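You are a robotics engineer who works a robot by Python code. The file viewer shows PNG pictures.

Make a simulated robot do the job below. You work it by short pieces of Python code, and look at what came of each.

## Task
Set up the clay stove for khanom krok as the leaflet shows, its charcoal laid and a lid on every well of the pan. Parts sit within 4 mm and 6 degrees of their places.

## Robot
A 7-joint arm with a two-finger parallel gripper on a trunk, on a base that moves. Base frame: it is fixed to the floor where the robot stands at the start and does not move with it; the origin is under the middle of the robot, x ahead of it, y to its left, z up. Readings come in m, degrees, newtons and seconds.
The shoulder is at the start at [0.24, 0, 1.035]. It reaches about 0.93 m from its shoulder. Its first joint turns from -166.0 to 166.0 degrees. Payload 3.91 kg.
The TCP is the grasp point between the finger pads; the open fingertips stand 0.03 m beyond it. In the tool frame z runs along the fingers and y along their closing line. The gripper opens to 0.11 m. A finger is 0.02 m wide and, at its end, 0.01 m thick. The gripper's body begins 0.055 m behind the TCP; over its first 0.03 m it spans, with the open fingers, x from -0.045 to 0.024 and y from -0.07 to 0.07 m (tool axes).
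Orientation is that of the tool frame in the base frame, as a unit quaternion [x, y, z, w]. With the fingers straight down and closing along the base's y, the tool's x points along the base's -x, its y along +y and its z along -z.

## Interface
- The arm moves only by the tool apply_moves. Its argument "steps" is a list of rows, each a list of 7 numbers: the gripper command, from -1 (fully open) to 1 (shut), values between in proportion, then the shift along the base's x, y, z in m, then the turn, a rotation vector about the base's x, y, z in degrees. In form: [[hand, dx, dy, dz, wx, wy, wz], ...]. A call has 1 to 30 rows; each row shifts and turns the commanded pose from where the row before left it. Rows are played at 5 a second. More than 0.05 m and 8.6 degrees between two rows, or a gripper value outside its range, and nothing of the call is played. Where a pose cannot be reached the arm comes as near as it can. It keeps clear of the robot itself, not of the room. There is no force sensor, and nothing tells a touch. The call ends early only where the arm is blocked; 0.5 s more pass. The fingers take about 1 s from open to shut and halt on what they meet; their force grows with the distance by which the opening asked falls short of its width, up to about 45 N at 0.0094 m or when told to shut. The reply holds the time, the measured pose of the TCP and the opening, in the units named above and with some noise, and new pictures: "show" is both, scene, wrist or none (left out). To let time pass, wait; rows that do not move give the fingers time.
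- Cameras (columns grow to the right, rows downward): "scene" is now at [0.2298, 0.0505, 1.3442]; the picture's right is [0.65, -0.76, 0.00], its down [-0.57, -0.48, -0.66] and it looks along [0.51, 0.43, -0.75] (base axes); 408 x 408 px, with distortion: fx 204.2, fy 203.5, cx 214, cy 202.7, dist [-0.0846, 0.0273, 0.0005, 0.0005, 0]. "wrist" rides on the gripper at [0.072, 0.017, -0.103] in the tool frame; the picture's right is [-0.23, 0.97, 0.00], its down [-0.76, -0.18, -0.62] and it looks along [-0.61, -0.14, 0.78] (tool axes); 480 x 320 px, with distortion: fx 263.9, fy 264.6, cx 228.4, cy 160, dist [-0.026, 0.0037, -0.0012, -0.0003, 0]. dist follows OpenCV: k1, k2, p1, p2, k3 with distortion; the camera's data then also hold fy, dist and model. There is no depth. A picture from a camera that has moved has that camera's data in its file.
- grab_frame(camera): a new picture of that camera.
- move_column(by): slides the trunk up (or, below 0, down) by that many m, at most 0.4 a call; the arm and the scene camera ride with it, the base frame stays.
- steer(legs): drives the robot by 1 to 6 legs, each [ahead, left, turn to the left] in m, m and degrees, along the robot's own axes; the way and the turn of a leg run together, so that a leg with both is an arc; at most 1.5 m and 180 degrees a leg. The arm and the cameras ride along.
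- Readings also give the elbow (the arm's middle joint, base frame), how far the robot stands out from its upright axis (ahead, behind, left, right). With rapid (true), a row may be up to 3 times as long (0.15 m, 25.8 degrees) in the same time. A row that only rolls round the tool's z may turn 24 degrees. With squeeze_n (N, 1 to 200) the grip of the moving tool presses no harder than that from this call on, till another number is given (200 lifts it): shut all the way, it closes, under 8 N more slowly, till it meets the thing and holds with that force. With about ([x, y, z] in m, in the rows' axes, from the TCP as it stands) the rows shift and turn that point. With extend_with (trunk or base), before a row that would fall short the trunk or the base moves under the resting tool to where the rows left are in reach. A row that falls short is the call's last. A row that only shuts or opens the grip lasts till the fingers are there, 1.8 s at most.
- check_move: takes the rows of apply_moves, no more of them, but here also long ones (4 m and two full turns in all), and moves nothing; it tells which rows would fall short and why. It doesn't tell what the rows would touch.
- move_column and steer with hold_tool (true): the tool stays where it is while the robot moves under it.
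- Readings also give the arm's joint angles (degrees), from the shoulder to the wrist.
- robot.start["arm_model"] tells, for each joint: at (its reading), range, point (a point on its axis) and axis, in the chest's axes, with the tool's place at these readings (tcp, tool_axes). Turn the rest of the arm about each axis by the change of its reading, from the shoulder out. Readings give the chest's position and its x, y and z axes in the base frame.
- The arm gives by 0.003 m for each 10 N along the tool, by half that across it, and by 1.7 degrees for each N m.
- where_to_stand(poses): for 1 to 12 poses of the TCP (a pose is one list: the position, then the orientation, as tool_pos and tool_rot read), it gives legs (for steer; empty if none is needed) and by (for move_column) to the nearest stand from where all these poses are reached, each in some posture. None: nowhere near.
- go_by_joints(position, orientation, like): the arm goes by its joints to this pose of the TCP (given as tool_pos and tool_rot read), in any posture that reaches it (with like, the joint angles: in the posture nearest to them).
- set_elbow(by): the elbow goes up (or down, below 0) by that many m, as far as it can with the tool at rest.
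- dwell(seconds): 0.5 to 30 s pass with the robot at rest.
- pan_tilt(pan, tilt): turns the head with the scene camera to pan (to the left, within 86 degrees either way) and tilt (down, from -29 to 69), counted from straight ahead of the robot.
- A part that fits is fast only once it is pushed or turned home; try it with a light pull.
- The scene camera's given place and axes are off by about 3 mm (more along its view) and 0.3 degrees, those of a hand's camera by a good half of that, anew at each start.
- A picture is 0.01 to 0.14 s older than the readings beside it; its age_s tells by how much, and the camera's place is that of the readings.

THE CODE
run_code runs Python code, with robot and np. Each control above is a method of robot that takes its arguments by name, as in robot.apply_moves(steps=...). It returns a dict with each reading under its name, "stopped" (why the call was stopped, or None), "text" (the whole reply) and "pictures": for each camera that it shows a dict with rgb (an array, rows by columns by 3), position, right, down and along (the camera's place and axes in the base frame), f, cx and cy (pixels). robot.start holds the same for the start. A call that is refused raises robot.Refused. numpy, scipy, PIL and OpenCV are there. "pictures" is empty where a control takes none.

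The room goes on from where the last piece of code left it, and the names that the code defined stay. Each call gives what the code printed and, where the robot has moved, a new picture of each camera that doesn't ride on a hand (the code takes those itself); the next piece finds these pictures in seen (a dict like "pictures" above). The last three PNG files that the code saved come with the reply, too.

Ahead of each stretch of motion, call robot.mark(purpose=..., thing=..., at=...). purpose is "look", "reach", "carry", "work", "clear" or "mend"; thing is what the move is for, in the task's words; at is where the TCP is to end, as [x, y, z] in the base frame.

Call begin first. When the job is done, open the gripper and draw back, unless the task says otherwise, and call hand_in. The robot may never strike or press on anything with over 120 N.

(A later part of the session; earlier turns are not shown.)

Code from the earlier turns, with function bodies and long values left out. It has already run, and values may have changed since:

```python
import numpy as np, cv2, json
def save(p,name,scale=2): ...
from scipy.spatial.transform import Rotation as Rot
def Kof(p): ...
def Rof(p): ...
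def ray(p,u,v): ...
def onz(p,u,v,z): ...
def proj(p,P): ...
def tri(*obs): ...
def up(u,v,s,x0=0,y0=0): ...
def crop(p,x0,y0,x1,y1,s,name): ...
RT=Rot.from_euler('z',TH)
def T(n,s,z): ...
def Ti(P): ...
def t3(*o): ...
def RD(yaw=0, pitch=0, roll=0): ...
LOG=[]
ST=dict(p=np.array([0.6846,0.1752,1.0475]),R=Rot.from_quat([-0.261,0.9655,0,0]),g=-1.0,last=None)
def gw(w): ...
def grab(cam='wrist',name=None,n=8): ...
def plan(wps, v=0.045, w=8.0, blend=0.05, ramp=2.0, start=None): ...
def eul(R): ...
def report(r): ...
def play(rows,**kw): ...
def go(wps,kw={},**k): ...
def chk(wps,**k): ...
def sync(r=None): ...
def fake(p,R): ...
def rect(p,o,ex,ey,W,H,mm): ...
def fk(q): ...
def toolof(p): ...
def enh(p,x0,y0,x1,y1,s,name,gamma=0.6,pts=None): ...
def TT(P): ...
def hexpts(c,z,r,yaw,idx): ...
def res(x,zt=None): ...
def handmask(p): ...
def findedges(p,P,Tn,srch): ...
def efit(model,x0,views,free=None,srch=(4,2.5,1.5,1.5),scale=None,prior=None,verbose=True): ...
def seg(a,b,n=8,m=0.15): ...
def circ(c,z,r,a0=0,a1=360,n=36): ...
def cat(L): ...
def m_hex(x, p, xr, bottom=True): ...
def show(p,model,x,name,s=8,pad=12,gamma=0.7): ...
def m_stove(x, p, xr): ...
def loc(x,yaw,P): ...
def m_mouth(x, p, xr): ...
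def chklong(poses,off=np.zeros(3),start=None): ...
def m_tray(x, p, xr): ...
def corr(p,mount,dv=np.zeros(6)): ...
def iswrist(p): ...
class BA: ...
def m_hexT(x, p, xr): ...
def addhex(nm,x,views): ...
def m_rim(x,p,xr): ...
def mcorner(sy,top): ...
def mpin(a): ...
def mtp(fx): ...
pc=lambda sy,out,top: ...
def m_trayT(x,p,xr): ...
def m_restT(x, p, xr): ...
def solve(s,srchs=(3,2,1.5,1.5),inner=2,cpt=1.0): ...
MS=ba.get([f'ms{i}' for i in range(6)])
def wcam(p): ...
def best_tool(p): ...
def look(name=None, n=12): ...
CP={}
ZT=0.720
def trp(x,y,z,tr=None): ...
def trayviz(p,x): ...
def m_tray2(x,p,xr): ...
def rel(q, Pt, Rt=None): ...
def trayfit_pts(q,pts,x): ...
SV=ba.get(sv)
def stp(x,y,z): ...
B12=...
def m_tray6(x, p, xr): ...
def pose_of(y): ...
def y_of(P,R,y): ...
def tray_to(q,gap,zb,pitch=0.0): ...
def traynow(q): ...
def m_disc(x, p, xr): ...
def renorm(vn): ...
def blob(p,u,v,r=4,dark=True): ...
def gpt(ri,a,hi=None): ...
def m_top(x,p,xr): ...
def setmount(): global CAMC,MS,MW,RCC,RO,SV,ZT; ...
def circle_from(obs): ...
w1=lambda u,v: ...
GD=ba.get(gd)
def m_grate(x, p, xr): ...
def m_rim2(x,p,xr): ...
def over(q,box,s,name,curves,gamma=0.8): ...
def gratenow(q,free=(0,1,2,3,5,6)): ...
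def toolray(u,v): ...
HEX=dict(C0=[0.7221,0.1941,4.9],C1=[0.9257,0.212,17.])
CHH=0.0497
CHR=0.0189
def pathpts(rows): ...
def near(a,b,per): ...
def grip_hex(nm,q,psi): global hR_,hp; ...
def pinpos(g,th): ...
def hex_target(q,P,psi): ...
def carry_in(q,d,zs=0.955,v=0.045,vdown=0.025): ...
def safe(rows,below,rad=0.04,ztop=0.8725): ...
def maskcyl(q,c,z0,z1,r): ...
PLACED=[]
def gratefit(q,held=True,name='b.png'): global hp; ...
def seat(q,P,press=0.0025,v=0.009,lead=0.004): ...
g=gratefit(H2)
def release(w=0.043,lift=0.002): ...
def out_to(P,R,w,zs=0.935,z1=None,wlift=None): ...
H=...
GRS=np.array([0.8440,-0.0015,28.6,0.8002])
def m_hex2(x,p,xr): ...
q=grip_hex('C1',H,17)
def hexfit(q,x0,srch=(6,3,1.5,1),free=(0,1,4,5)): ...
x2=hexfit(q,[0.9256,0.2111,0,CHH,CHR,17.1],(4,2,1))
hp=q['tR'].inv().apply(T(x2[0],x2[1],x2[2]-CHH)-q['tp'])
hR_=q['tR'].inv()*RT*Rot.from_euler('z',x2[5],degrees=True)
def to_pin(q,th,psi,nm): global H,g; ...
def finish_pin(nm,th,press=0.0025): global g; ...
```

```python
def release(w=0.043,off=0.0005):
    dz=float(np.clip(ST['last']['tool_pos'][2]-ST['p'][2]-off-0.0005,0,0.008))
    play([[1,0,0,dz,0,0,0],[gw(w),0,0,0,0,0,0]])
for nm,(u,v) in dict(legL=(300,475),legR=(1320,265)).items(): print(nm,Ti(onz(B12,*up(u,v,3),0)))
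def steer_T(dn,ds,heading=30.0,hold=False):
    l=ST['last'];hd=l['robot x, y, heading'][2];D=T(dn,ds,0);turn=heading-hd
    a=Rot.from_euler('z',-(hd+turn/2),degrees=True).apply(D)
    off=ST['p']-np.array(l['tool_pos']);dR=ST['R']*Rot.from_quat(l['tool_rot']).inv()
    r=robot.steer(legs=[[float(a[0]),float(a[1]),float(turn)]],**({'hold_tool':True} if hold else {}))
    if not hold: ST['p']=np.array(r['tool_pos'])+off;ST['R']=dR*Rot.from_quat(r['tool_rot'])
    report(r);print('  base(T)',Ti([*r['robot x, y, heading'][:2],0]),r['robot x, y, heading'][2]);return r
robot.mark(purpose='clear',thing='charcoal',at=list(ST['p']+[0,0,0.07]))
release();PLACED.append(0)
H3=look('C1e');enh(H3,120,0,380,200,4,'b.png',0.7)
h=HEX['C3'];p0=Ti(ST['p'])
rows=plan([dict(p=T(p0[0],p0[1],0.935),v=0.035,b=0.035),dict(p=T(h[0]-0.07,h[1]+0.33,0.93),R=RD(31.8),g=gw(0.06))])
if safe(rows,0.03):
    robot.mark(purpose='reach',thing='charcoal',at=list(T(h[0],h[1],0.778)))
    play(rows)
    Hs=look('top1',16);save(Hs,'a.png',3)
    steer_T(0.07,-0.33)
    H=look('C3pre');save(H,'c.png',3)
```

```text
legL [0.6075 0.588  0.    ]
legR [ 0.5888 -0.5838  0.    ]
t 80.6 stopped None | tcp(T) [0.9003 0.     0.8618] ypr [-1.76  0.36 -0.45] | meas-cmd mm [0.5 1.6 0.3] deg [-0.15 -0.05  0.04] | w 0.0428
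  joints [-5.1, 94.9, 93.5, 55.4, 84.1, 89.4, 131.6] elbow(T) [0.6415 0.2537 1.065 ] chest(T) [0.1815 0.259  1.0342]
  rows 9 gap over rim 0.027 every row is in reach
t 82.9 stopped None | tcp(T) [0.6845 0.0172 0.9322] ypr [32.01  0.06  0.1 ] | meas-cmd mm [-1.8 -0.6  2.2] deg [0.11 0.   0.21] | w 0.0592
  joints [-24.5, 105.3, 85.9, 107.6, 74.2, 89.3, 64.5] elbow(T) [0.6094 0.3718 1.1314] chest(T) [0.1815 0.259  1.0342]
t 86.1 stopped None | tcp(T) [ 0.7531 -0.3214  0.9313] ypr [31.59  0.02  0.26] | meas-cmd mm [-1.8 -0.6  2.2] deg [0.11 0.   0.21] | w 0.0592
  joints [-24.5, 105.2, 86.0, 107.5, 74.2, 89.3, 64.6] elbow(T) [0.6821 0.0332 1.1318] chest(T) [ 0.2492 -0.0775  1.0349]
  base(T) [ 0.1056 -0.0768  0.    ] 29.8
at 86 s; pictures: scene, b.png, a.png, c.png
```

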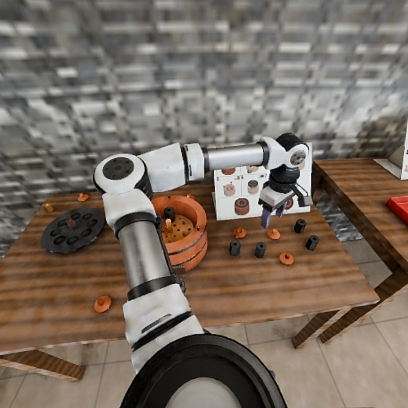

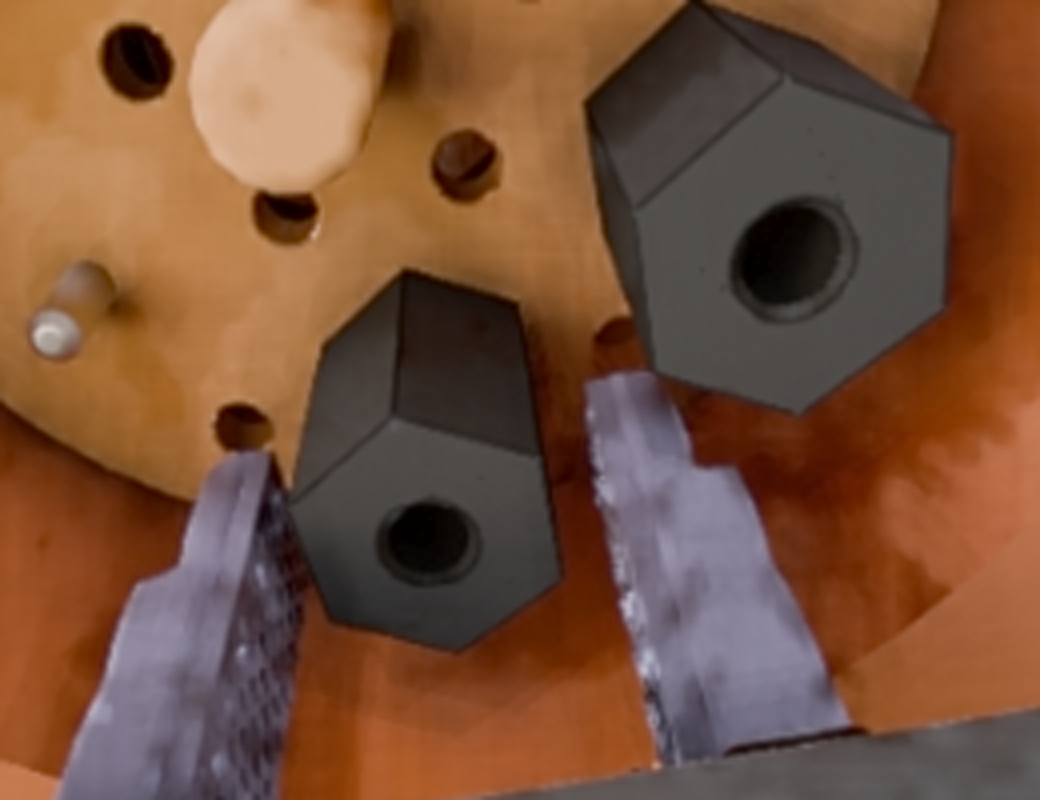

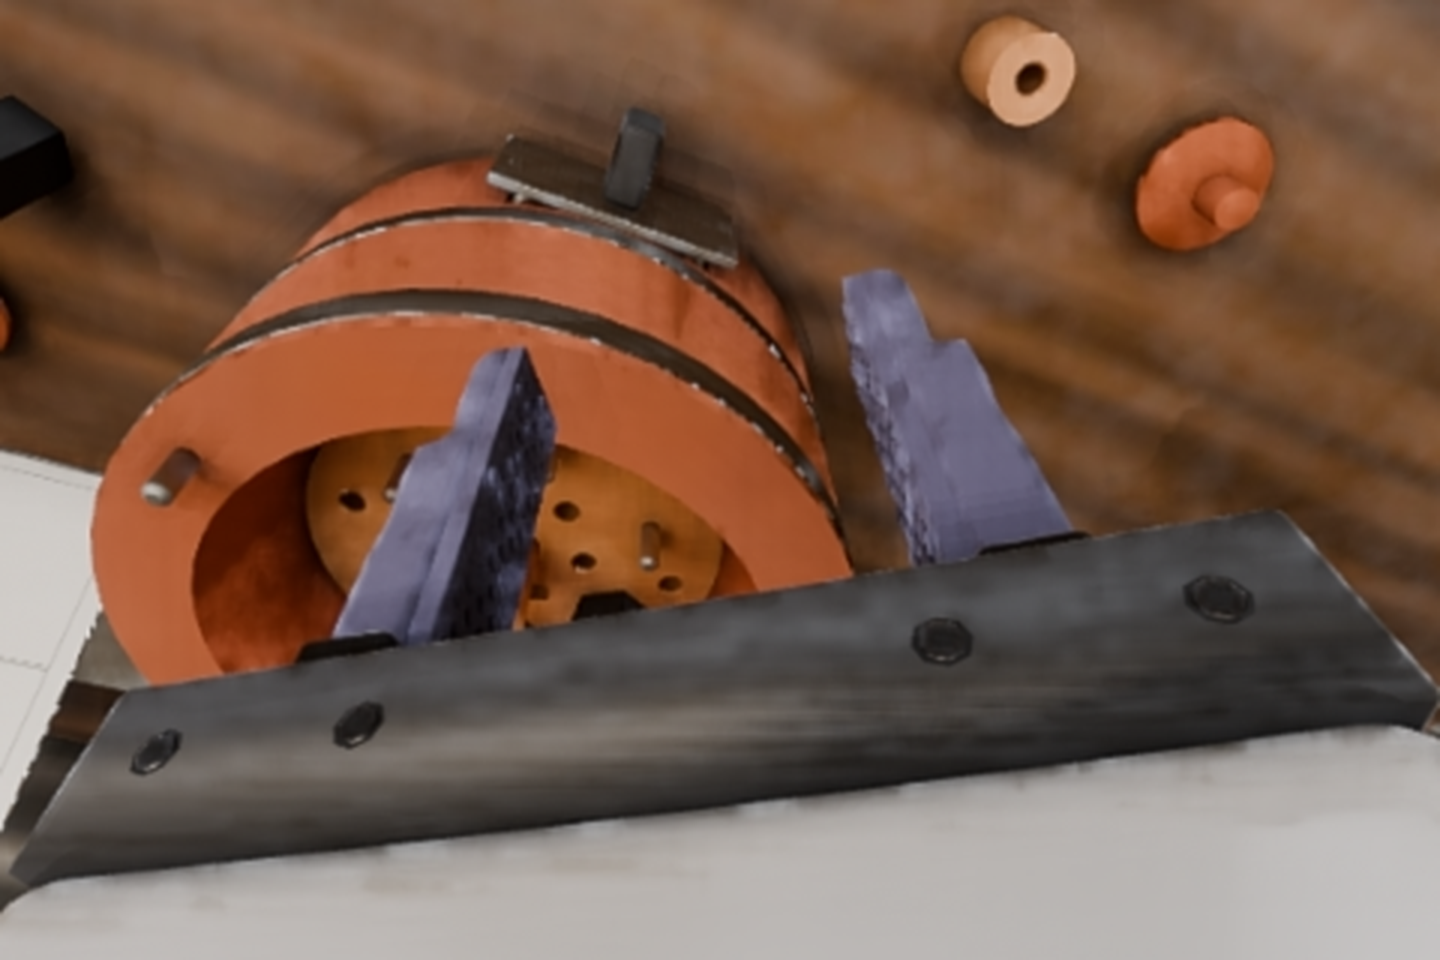

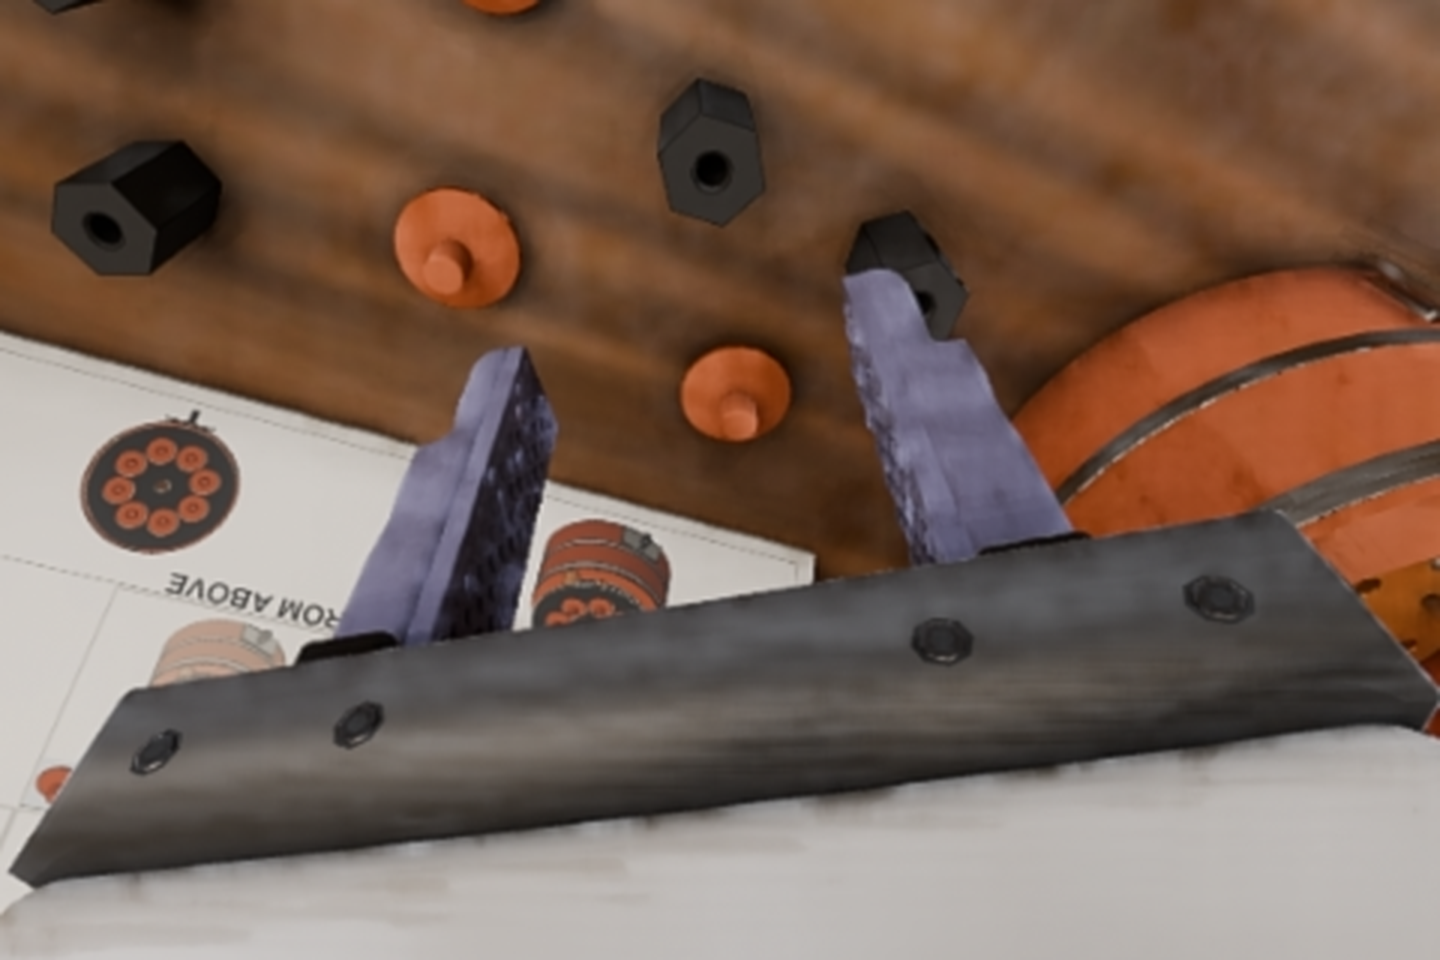

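```python
def grip_hex(nm,q,psi):
    global hp,hR_
    h=HEX[nm];x=hexfit(q,[h[0],h[1],ZT+CHH,CHH,CHR,h[2]]);med=np.median(abs(efit.fun));n=len(efit.fun)
    assert med<0.35 and n>40 and abs(x[4]-CHR)<0.0008,(x,med,n)
    yw=near(x[5],psi,60)
    d=rel(q,T(x[0],x[1],x[2]+0.007),RD(yw));dd=Ti(d['p']-ST['p']);print('  step',dd,yw)
    if dd[2]<-0.07: go([dict(p=d['p']+[0,0,0.045],R=d['R'],g=gw(0.055),v=0.04,b=0.01),dict(p=d['p'],g=gw(0.05),v=0.025)])
    else: go([dict(**d,g=gw(0.05))],v=0.025)
    play([[1,0,0,0,0,0,0]],squeeze_n=25)
    q2=look(nm+'b');t=Ti(q2['tp']);x2=hexfit(q2,[t[0],t[1],0,CHH,CHR,eul(q2['tR'])[0]],(6,3,1.5))
    hp=q2['tR'].inv().apply(T(x2[0],x2[1],x2[2]-CHH)-q2['tp']);hR_=q2['tR'].inv()*RT*Rot.from_euler('z',eul(q2['tR'])[0],degrees=True)
    print('  bottom in tool',hp);assert abs(hp[1])<0.0012 and abs(hp[0])<0.004 and 0.030<ST['last']['grip_width']<0.034
    return q2
def heldfit(q,upd=True):
    global hp
    b=Ti(q['tp']+q['tR'].apply(hp));yw=(RT.inv()*q['tR']*hR_).as_euler('ZYX',degrees=True)[0]
    x=efit(m_hex,[b[0],b[1],b[2]+CHH,CHH,CHR,yw],[q],free=[0,1,2,5],srch=(2,1,1),verbose=False);f=np.array([x[0],x[1],x[2]-CHH]);med=np.median(abs(efit.fun))
    print('  held: rigid',b,'fit',f,x[5].round(1),med.round(2),len(efit.fun))
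    if upd and med<0.2 and len(efit.fun)>25 and np.abs(f-b).max()<0.005: b=b+0.7*(f-b);hp=q['tR'].inv().apply(T(*b)-q['tp'])
    return b
def gratefit(q,held=True,name='b.png',upd=True):
    if held:
        b=heldfit(q,upd);maskcyl(q,b,b[2]-.001,b[2]+CHH+.001,CHR+.0015)
    maskcyl(q,GRS,GRS[3],GRS[3]+0.054,0.0105)
    for th in PLACED: maskcyl(q,pinpos(GRS,th),GRS[3],GRS[3]+CHH+.001,CHR+.002)
    g=efit(m_grate,[*GRS,GD[1],0,0],[q],free=[0,1],srch=(4,2),verbose=False)
    g=efit(m_grate,g,[q],free=[0,1,2,3],srch=(1.5,1.2,1),prior=lambda z:[(z[3]-GRS[3])*200,(z[2]-GRS[2])*2])
    ok=efit.obs[0][2]
    pts=np.r_[proj(q,m_grate(g,q,g)[0])[ok],proj(q,[T(*(pinpos(g,60*k)+[0,0,GD[5]])) for k in range(6)])]
    enh(q,40,0,440,210,3,name,0.8,pts);return g
q=grip_hex('C3',H,31.8)
to_pin(q,180,SV[2],'C3')
```

```text
fit [ 0.7564 -0.3114  0.7695  0.0497  0.0191 31.1567] n 80 med 0.099
  step [ 0.0031  0.0098 -0.1546] 31.15674562946017
7 rows
t 88.0 stopped None | tcp(T) [ 0.758  -0.3122  0.7747] ypr [31.18 -0.16 -0.04] | meas-cmd mm [ 0.  -1.3  0.2] deg [-0.06  0.15  0.3 ] | w 0.0504
  joints [-24.4, 94.4, 101.4, 109.6, 89.5, 77.8, 63.7] elbow(T) [0.6916 0.0375 1.0554] chest(T) [ 0.2493 -0.078   1.0349]
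t 89.3 stopped None | tcp(T) [ 0.7581 -0.3124  0.7746] ypr [31.18 -0.16 -0.04] | meas-cmd mm [ 0.1 -1.4  0.1] deg [-0.06  0.15  0.3 ] | w 0.0324
  joints [-24.4, 94.4, 101.4, 109.6, 89.5, 77.8, 63.7] elbow(T) [0.6916 0.0375 1.0554] chest(T) [ 0.2493 -0.078   1.0349]
fit [ 0.7563 -0.3119  0.7695  0.0497  0.019  31.3865] n 58 med 0.089
  bottom in tool [0.0013 0.0001 0.0549]
  rows 15 gap over rim 0.028 every row is in reach
t 92.9 stopped None | tcp(T) [ 0.7899 -0.0023  0.8886] ypr [-1.18 -0.08  0.14] | meas-cmd mm [-0.8 -2.2  2.7] deg [0.21 0.08 0.42] | w 0.0324
  joints [-67.4, 94.1, 83.7, 114.1, 83.7, 94.2, 133.8] elbow(T) [0.5236 0.2402 1.0635] chest(T) [ 0.2493 -0.078   1.0349]
  held: rigid [ 0.7882 -0.002   0.8336] fit [ 0.7888 -0.0022  0.8326] -1.3 0.08 46
fit [ 0.8437 -0.0026 28.6357  0.8007  0.083   0.      0.    ] n 80 med 0.165
  pin-bottom [ 0.      0.0009 -0.0321]
at 93 s; pictures: scene, b.png
```

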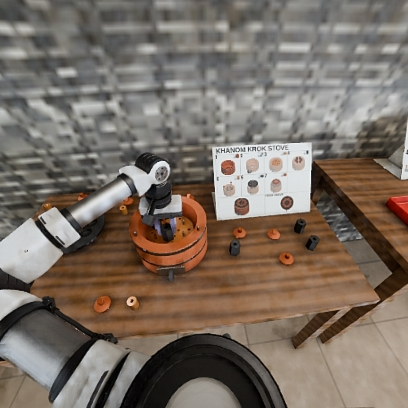

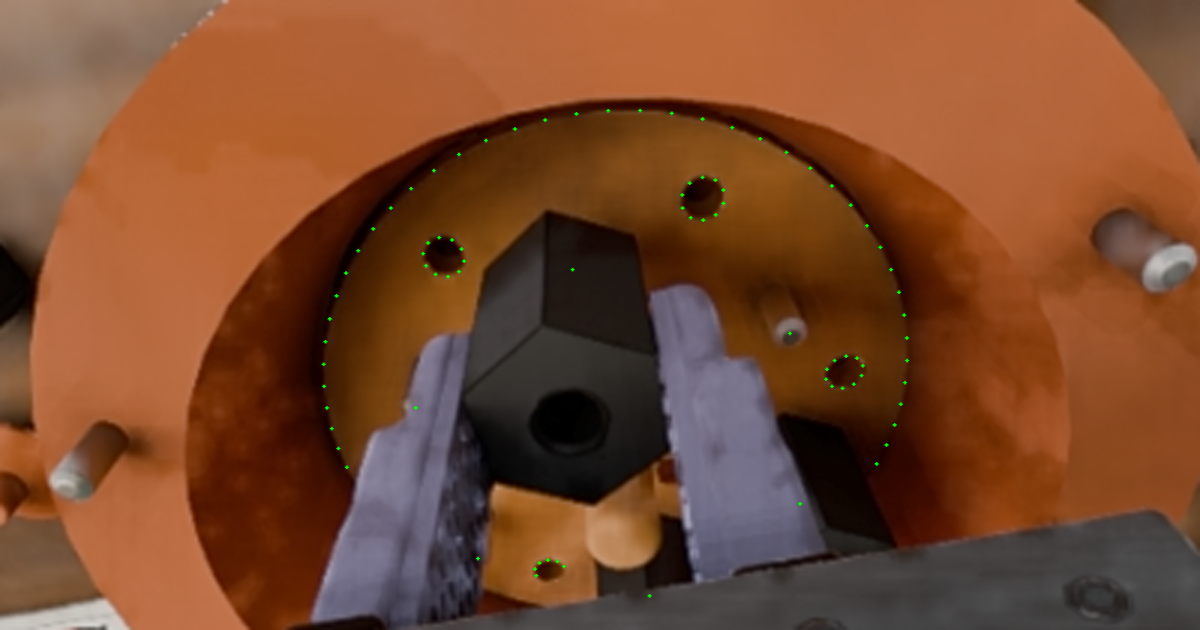

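```python
def next_hex(nm,psi):
    global H
    h=HEX[nm];rows=out_to([h[0],h[1],0.825],RD(near(h[2],psi,60)),0.06)
    if safe(rows,0.03):
        robot.mark(purpose='reach',thing='charcoal',at=list(T(h[0],h[1],0.777)))
        play(rows);H=look(nm+'a');save(H,'a.png',2);return True
def let_go(nm,th):
    robot.mark(purpose='clear',thing='charcoal',at=list(ST['p']+[0,0,0.07]))
    release();PLACED.append(th);q=look(nm+'e');enh(q,40,0,440,210,3,'c.png',0.7)
e=finish_pin('C3',180)
if abs(e[2])<0.0025 and np.hypot(*e[:2])<0.0025:
    let_go('C3',180);next_hex('C2',65)
```

```text
offset [ 0.      0.0009 -0.0321]
6 rows
t 94.4 stopped None | tcp(T) [0.7895 0.0008 0.8573] ypr [-1.18  0.06  0.22] | meas-cmd mm [-1.3 -0.1  6. ] deg [ 0.29 -0.06  0.42] | w 0.0324
  joints [-67.8, 92.0, 87.3, 114.8, 87.2, 91.9, 133.8] elbow(T) [0.5195 0.2398 1.0505] chest(T) [ 0.2496 -0.0777  1.0344]
  held: rigid [0.7883 0.0012 0.8014] fit [0.7883 0.0011 0.8013] -2.0 0.18 53
fit [ 0.8438 -0.0013 28.5477  0.8007  0.083   0.      0.    ] n 67 med 0.187
  seated error [-0.0004  0.001   0.0007]
t 95.3 stopped None | tcp(T) [ 0.7894 -0.0015  0.8586] ypr [-1.18  0.06  0.22] | meas-cmd mm [-1.3 -2.3  2.3] deg [ 0.29 -0.06  0.42] | w 0.0431
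  joints [-67.7, 92.2, 87.0, 114.9, 86.9, 92.0, 133.6] elbow(T) [0.5188 0.2364 1.0471] chest(T) [ 0.2501 -0.0776  1.0341]
  rows 15 gap over rim 0.032 every row is in reach
t 98.7 stopped None | tcp(T) [ 0.7773 -0.2266  0.8267] ypr [65.59 -0.15  0.17] | meas-cmd mm [-0.6 -2.2  1.7] deg [-0.07  0.22  0.14] | w 0.0602
  joints [-37.6, 99.7, 96.9, 114.0, 83.6, 79.9, 38.8] elbow(T) [0.6533 0.108  1.0917] chest(T) [ 0.25   -0.0776  1.0342]
at 99 s; pictures: scene, b.png, c.png, a.png
```

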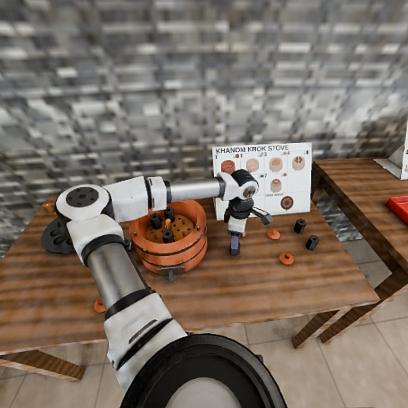

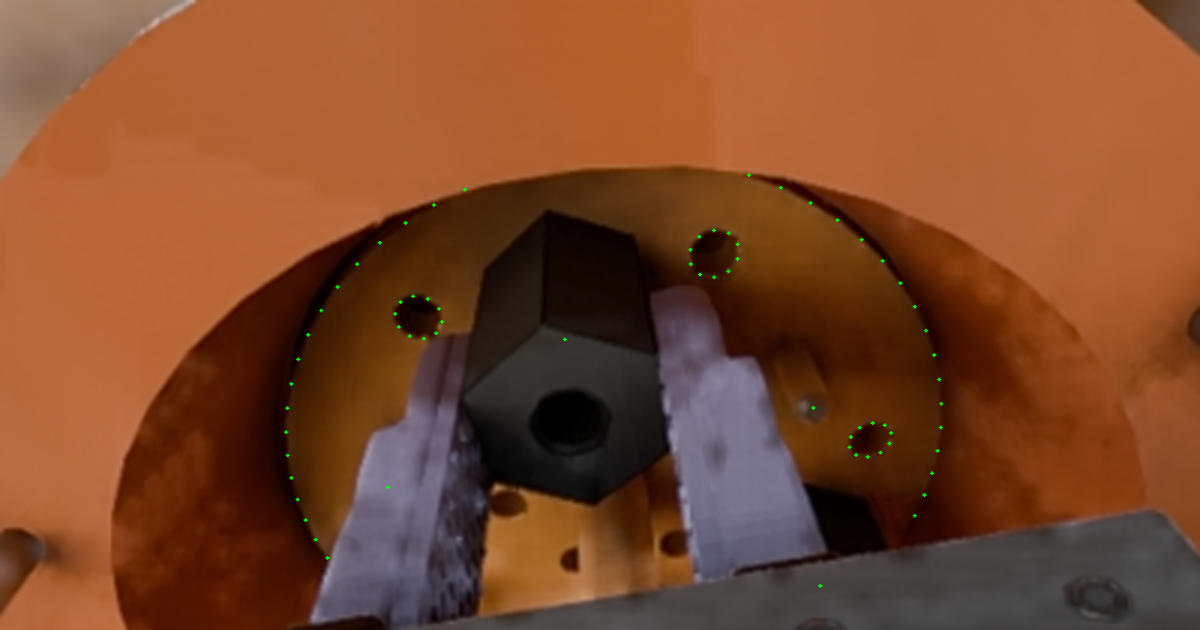

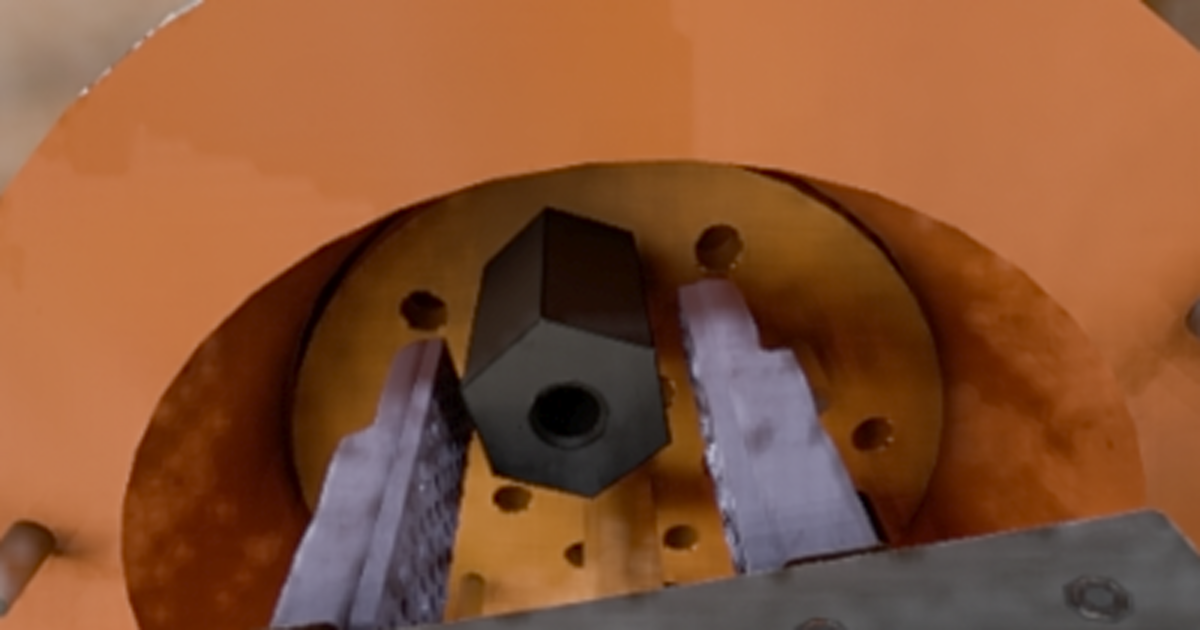

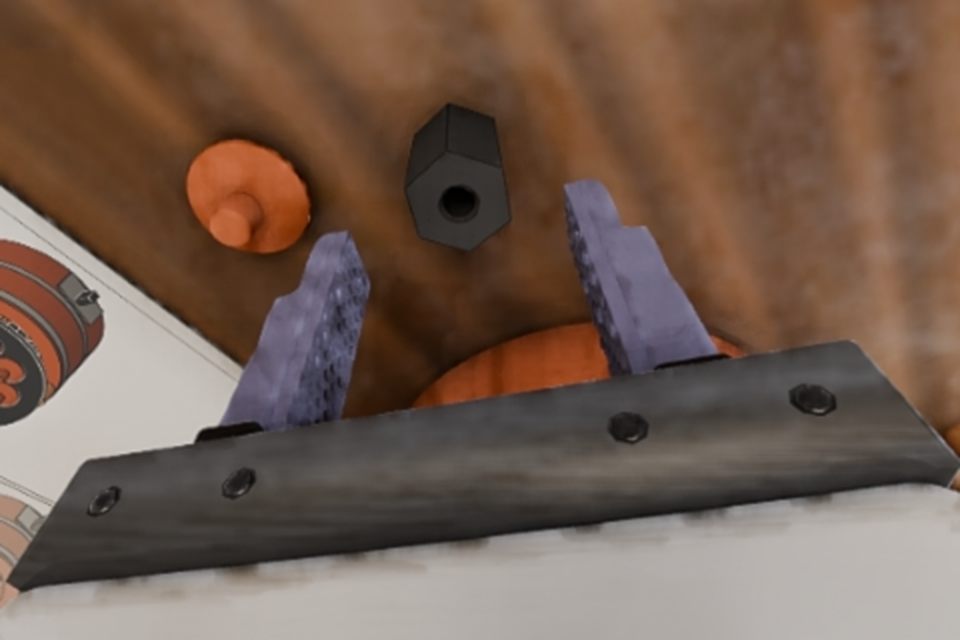

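```python
q=grip_hex('C2',H,65)
to_pin(q,240,SV[2]+60,'C2')
```

```text
fit [ 0.7787 -0.2245  0.7695  0.0497  0.0186  2.4527] n 72 med 0.261
  step [ 0.0021  0.0016 -0.0501] 62.45269586384813
5 rows
t 101.0 stopped None | tcp(T) [ 0.7793 -0.2237  0.7789] ypr [62.43 -0.   -0.16] | meas-cmd mm [-0.7 -0.9  4. ] deg [-0.09  0.08  0.18] | w 0.0503
  joints [-37.2, 95.5, 101.7, 113.2, 89.6, 77.0, 41.8] elbow(T) [0.6569 0.109  1.063 ] chest(T) [ 0.2501 -0.0776  1.0349]
t 102.6 stopped None | tcp(T) [ 0.7792 -0.2236  0.7789] ypr [62.43 -0.   -0.16] | meas-cmd mm [-0.8 -0.8  4. ] deg [-0.09  0.08  0.18] | w 0.0323
  joints [-37.2, 95.5, 101.6, 113.2, 89.6, 77.0, 41.8] elbow(T) [0.6569 0.109  1.063 ] chest(T) [ 0.2501 -0.0776  1.0349]
fit [ 0.7789 -0.2241  0.7695  0.0497  0.019  63.2378] n 58 med 0.14
  bottom in tool [0.0014 0.0002 0.0587]
  rows 13 gap over rim 0.023 every row is in reach
t 105.5 stopped None | tcp(T) [ 0.8171 -0.0499  0.8867] ypr [59.03  0.24  0.08] | meas-cmd mm [ 0.7 -2.6  0.4] deg [0.25 0.17 0.49] | w 0.0323
  joints [-59.4, 99.7, 88.3, 110.1, 80.5, 88.3, 70.0] elbow(T) [0.5636 0.2054 1.0955] chest(T) [ 0.2502 -0.0777  1.0349]
  held: rigid [ 0.8162 -0.051   0.828 ] fit [ 0.8167 -0.0506  0.8265] 59.7 0.14 46
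fit [ 0.8441 -0.0015 28.5306  0.8002  0.083   0.      0.    ] n 61 med 0.15
  pin-bottom [-0.0011  0.0022 -0.0268]
at 106 s; pictures: scene, b.png
```

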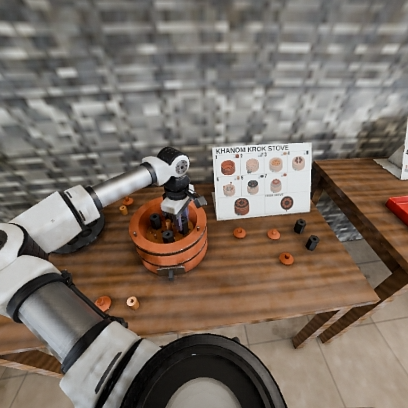

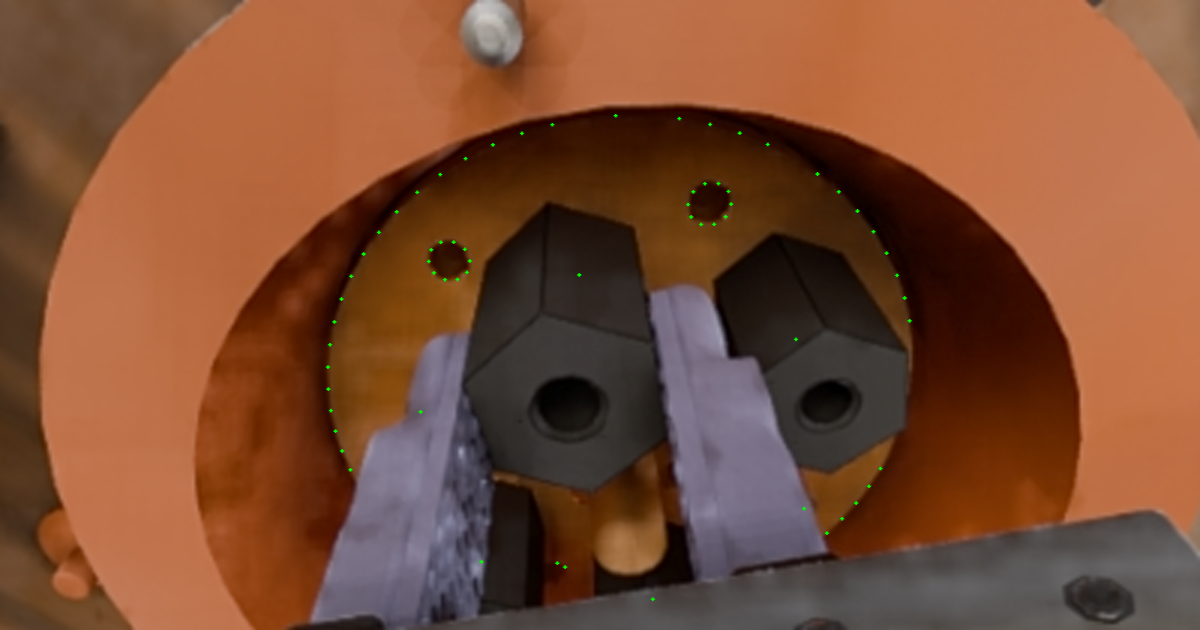

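```python
e=finish_pin('C2',240)
if abs(e[2])<0.0025 and np.hypot(*e[:2])<0.0025:
    let_go('C2',240);next_hex('C4',120)
```

```text
offset [-0.0011  0.0022 -0.0268]
6 rows
t 107.1 stopped None | tcp(T) [ 0.8145 -0.0464  0.8594] ypr [59.03  0.24  0.08] | meas-cmd mm [-0.7 -1.2  2.4] deg [0.25 0.17 0.49] | w 0.0322
  joints [-59.9, 97.8, 91.0, 111.0, 83.2, 86.3, 69.9] elbow(T) [0.5613 0.2136 1.0831] chest(T) [ 0.2496 -0.0793  1.0355]
  held: rigid [ 0.8144 -0.0473  0.8001] fit [ 0.8144 -0.0473  0.8   ] 60.6 0.14 51
fit [ 0.8437 -0.0017 28.2809  0.8001  0.083   0.      0.    ] n 52 med 0.212
  seated error [-0.0003  0.0013 -0.0001]
t 108.0 stopped None | tcp(T) [ 0.8148 -0.0467  0.8604] ypr [59.03  0.24  0.08] | meas-cmd mm [-0.4 -1.5  2. ] deg [0.25 0.17 0.49] | w 0.0431
  joints [-59.9, 97.9, 90.9, 111.0, 83.1, 86.4, 69.9] elbow(T) [0.5613 0.2136 1.0831] chest(T) [ 0.2498 -0.0793  1.0354]
  rows 16 gap over rim 0.032 every row is in reach
t 111.8 stopped None | tcp(T) [ 0.7525 -0.5153  0.8286] ypr [125.99  -0.11  -0.02] | meas-cmd mm [-2.7  0.7  3.6] deg [-0.08 -0.08  0.47] | w 0.0599
  joints [7.7, 99.9, 101.9, 80.8, 78.0, 80.0, -32.6] elbow(T) [ 0.7006 -0.1631  1.0892] chest(T) [ 0.2508 -0.0788  1.0354]
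at 112 s; pictures: scene, b.png, c.png, a.png
```

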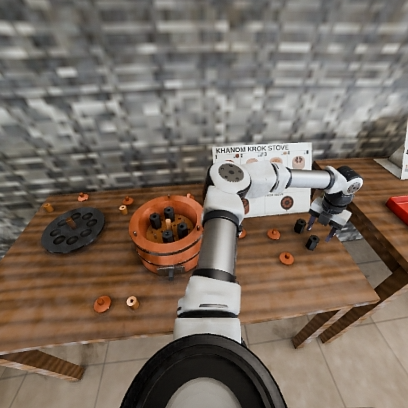

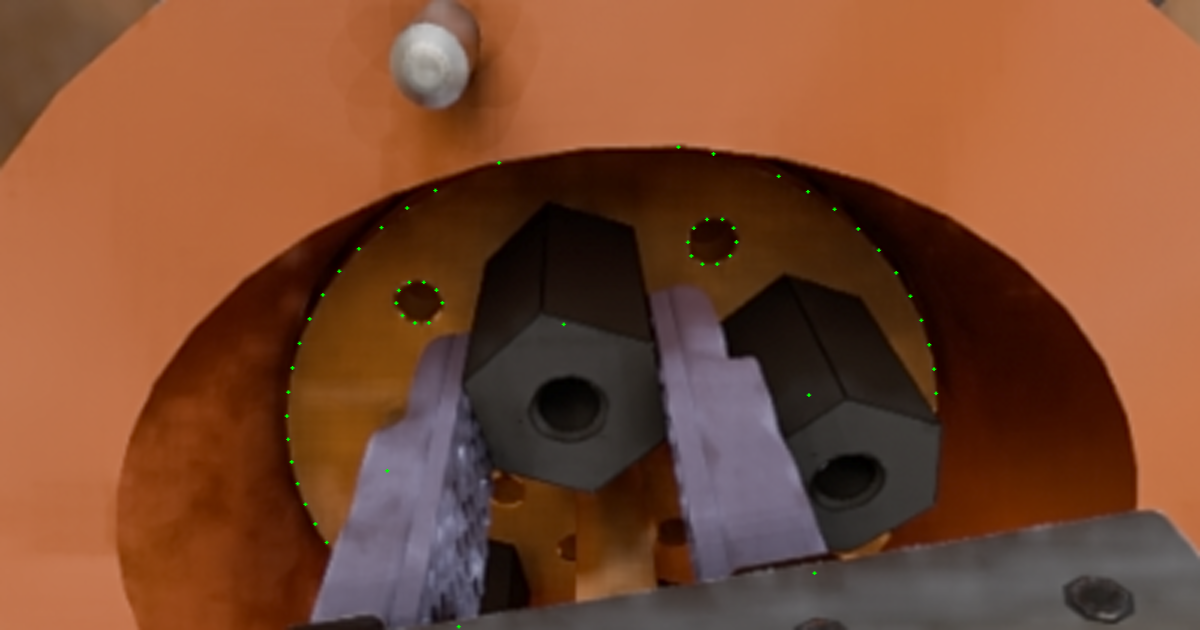

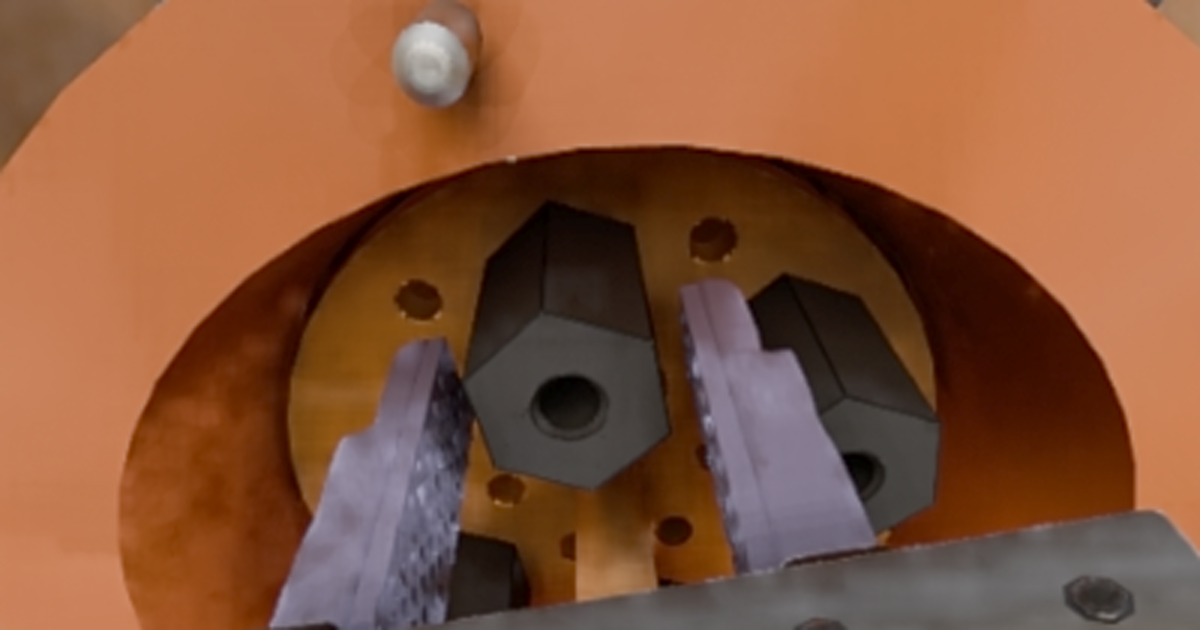

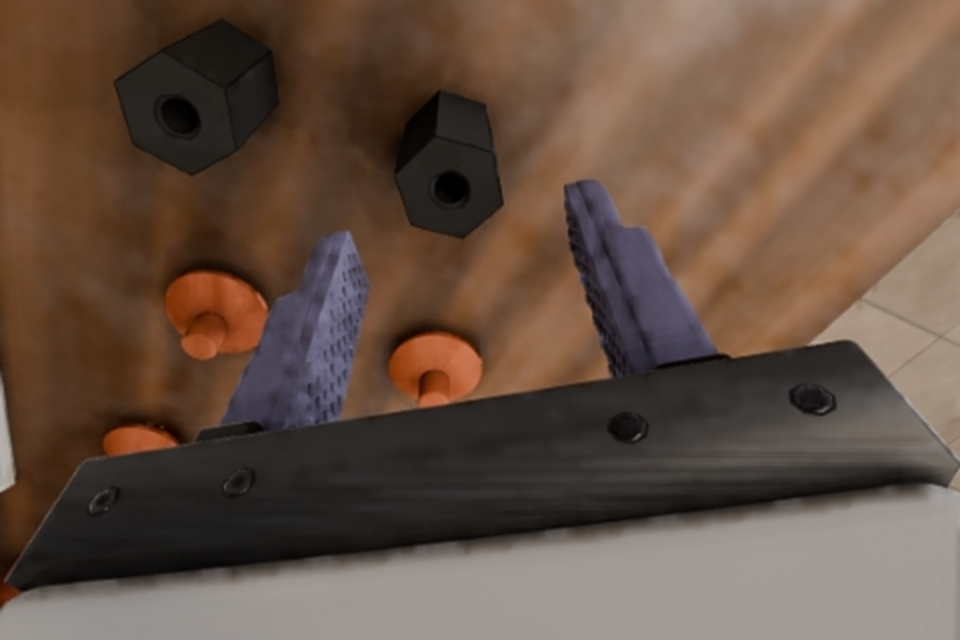

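```python
ST['p']=ST['p']+T(-0.0007,-0.0014,0.0021)
def hexfit(q,x0,srch=(6,3,1.5,1),free=(0,1,4,5)):
    x0=np.array(x0,float);x0[2]=ZT+CHH;x0[4]=CHR
    x=efit(m_hex,x0,[q],free=[0,1],srch=srch,verbose=False)
    x=efit(m_hex,x,[q],free=[0,1,5],srch=(2,1.5),verbose=False)
    return efit(m_hex2,x,[q],free=free,srch=(1,1))
h=HEX['C5'];x5=hexfit(H,[h[0],h[1],0,CHH,CHR,h[2]]);HEX['C5']=[x5[0],x5[1],x5[5]]
q=grip_hex('C4',H,120)
to_pin(q,300,SV[2]+120,'C4')
```

```text
fit [ 0.8419 -0.5059  0.7695  0.0497  0.0191 48.818 ] n 74 med 0.109
fit [ 0.7561 -0.5159  0.7695  0.0497  0.0191  6.0456] n 88 med 0.169
  step [ 0.0035  0.0004 -0.0523] 126.04555970089132
5 rows
t 113.4 stopped None | tcp(T) [ 0.7582 -0.5163  0.7758] ypr [125.87  -0.2   -0.16] | meas-cmd mm [0.3 0.7 1. ] deg [-0.15 -0.21  0.19] | w 0.0532
  joints [8.6, 95.8, 105.3, 79.2, 81.5, 76.1, -32.2] elbow(T) [ 0.7002 -0.1698  1.0628] chest(T) [ 0.2509 -0.0789  1.0354]
t 114.7 stopped None | tcp(T) [ 0.7582 -0.5163  0.7759] ypr [125.87  -0.2   -0.16] | meas-cmd mm [0.3 0.7 1.1] deg [-0.15 -0.21  0.19] | w 0.0323
  joints [8.6, 95.8, 105.3, 79.3, 81.5, 76.1, -32.2] elbow(T) [ 0.7002 -0.1698  1.0628] chest(T) [ 0.2509 -0.0789  1.0354]
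fit [  0.7579  -0.5145   0.7695   0.0497   0.0189 125.6257] n 66 med 0.136
  bottom in tool [-0.002   0.0001  0.0566]
  rows 19 gap over rim 0.026 every row is in reach
t 118.9 stopped None | tcp(T) [ 0.869  -0.0523  0.8856] ypr [119.04   0.03  -0.11] | meas-cmd mm [-1.2  0.2 -0.7] deg [ 0.01 -0.03  0.43] | w 0.0
  joints [-53.0, 101.1, 91.6, 98.7, 79.4, 86.8, 15.3] elbow(T) [0.595  0.18   1.1021] chest(T) [ 0.2511 -0.0782  1.0353]
  held: rigid [ 0.869  -0.0496  0.8287] fit [ 0.8694 -0.0472  0.8185] 129.5 0.13 16
fit [ 0.8434 -0.0011 28.5694  0.8001  0.083   0.      0.    ] n 52 med 0.21
  pin-bottom [ 0.0008  0.0001 -0.0286]
at 119 s; pictures: scene, b.png
```

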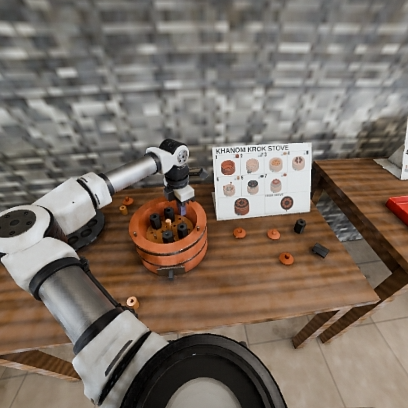

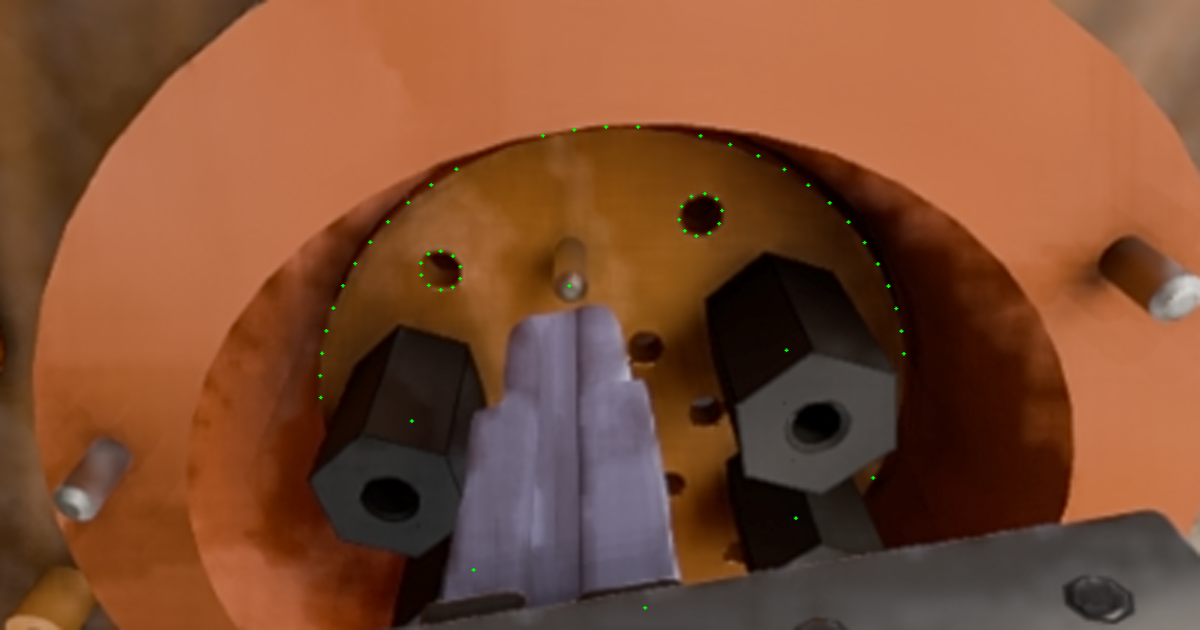

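```python
S16=corr(grab('scene','S16',24),MS)
crop(S16,225,205,345,285,11,'a.png');save(CP['C4b'],'b.png',3)
print(np.round(np.array(rows),4) if False else '')
print(Ti(onz(S16,320,250,0.736)))
for l in LOG[-3:]: print({k:l[k] for k in l if k in('clock','grip_width','stopped')},[k for k in l])
```

```text
[ 0.7245 -0.5355  0.736 ]
{'stopped': None, 'clock': 113.4, 'grip_width': 0.0532} ['stopped', 'clock', 'tool_pos', 'tool_rot', 'grip_width', 'joint angles', 'elbow', "joints allow a turn about the tool's z of", 'trunk travel left (down, up)', 'robot x, y, heading', 'stands out', 'chest position', 'chest axes', 'head pan, tilt']
{'stopped': None, 'clock': 114.7, 'grip_width': 0.0323} ['stopped', 'clock', 'tool_pos', 'tool_rot', 'grip_width', 'joint angles', 'elbow', "joints allow a turn about the tool's z of", 'trunk travel left (down, up)', 'robot x, y, heading', 'stands out', 'chest position', 'chest axes', 'head pan, tilt']
{'stopped': None, 'clock': 118.9, 'grip_width': 0.0} ['stopped', 'clock', 'tool_pos', 'tool_rot', 'grip_width', 'joint angles', 'elbow', "joints allow a turn about the tool's z of", 'trunk travel left (down, up)', 'robot x, y, heading', 'stands out', 'chest position', 'chest axes', 'head pan, tilt']
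at 119 s; pictures: a.png, b.png
```

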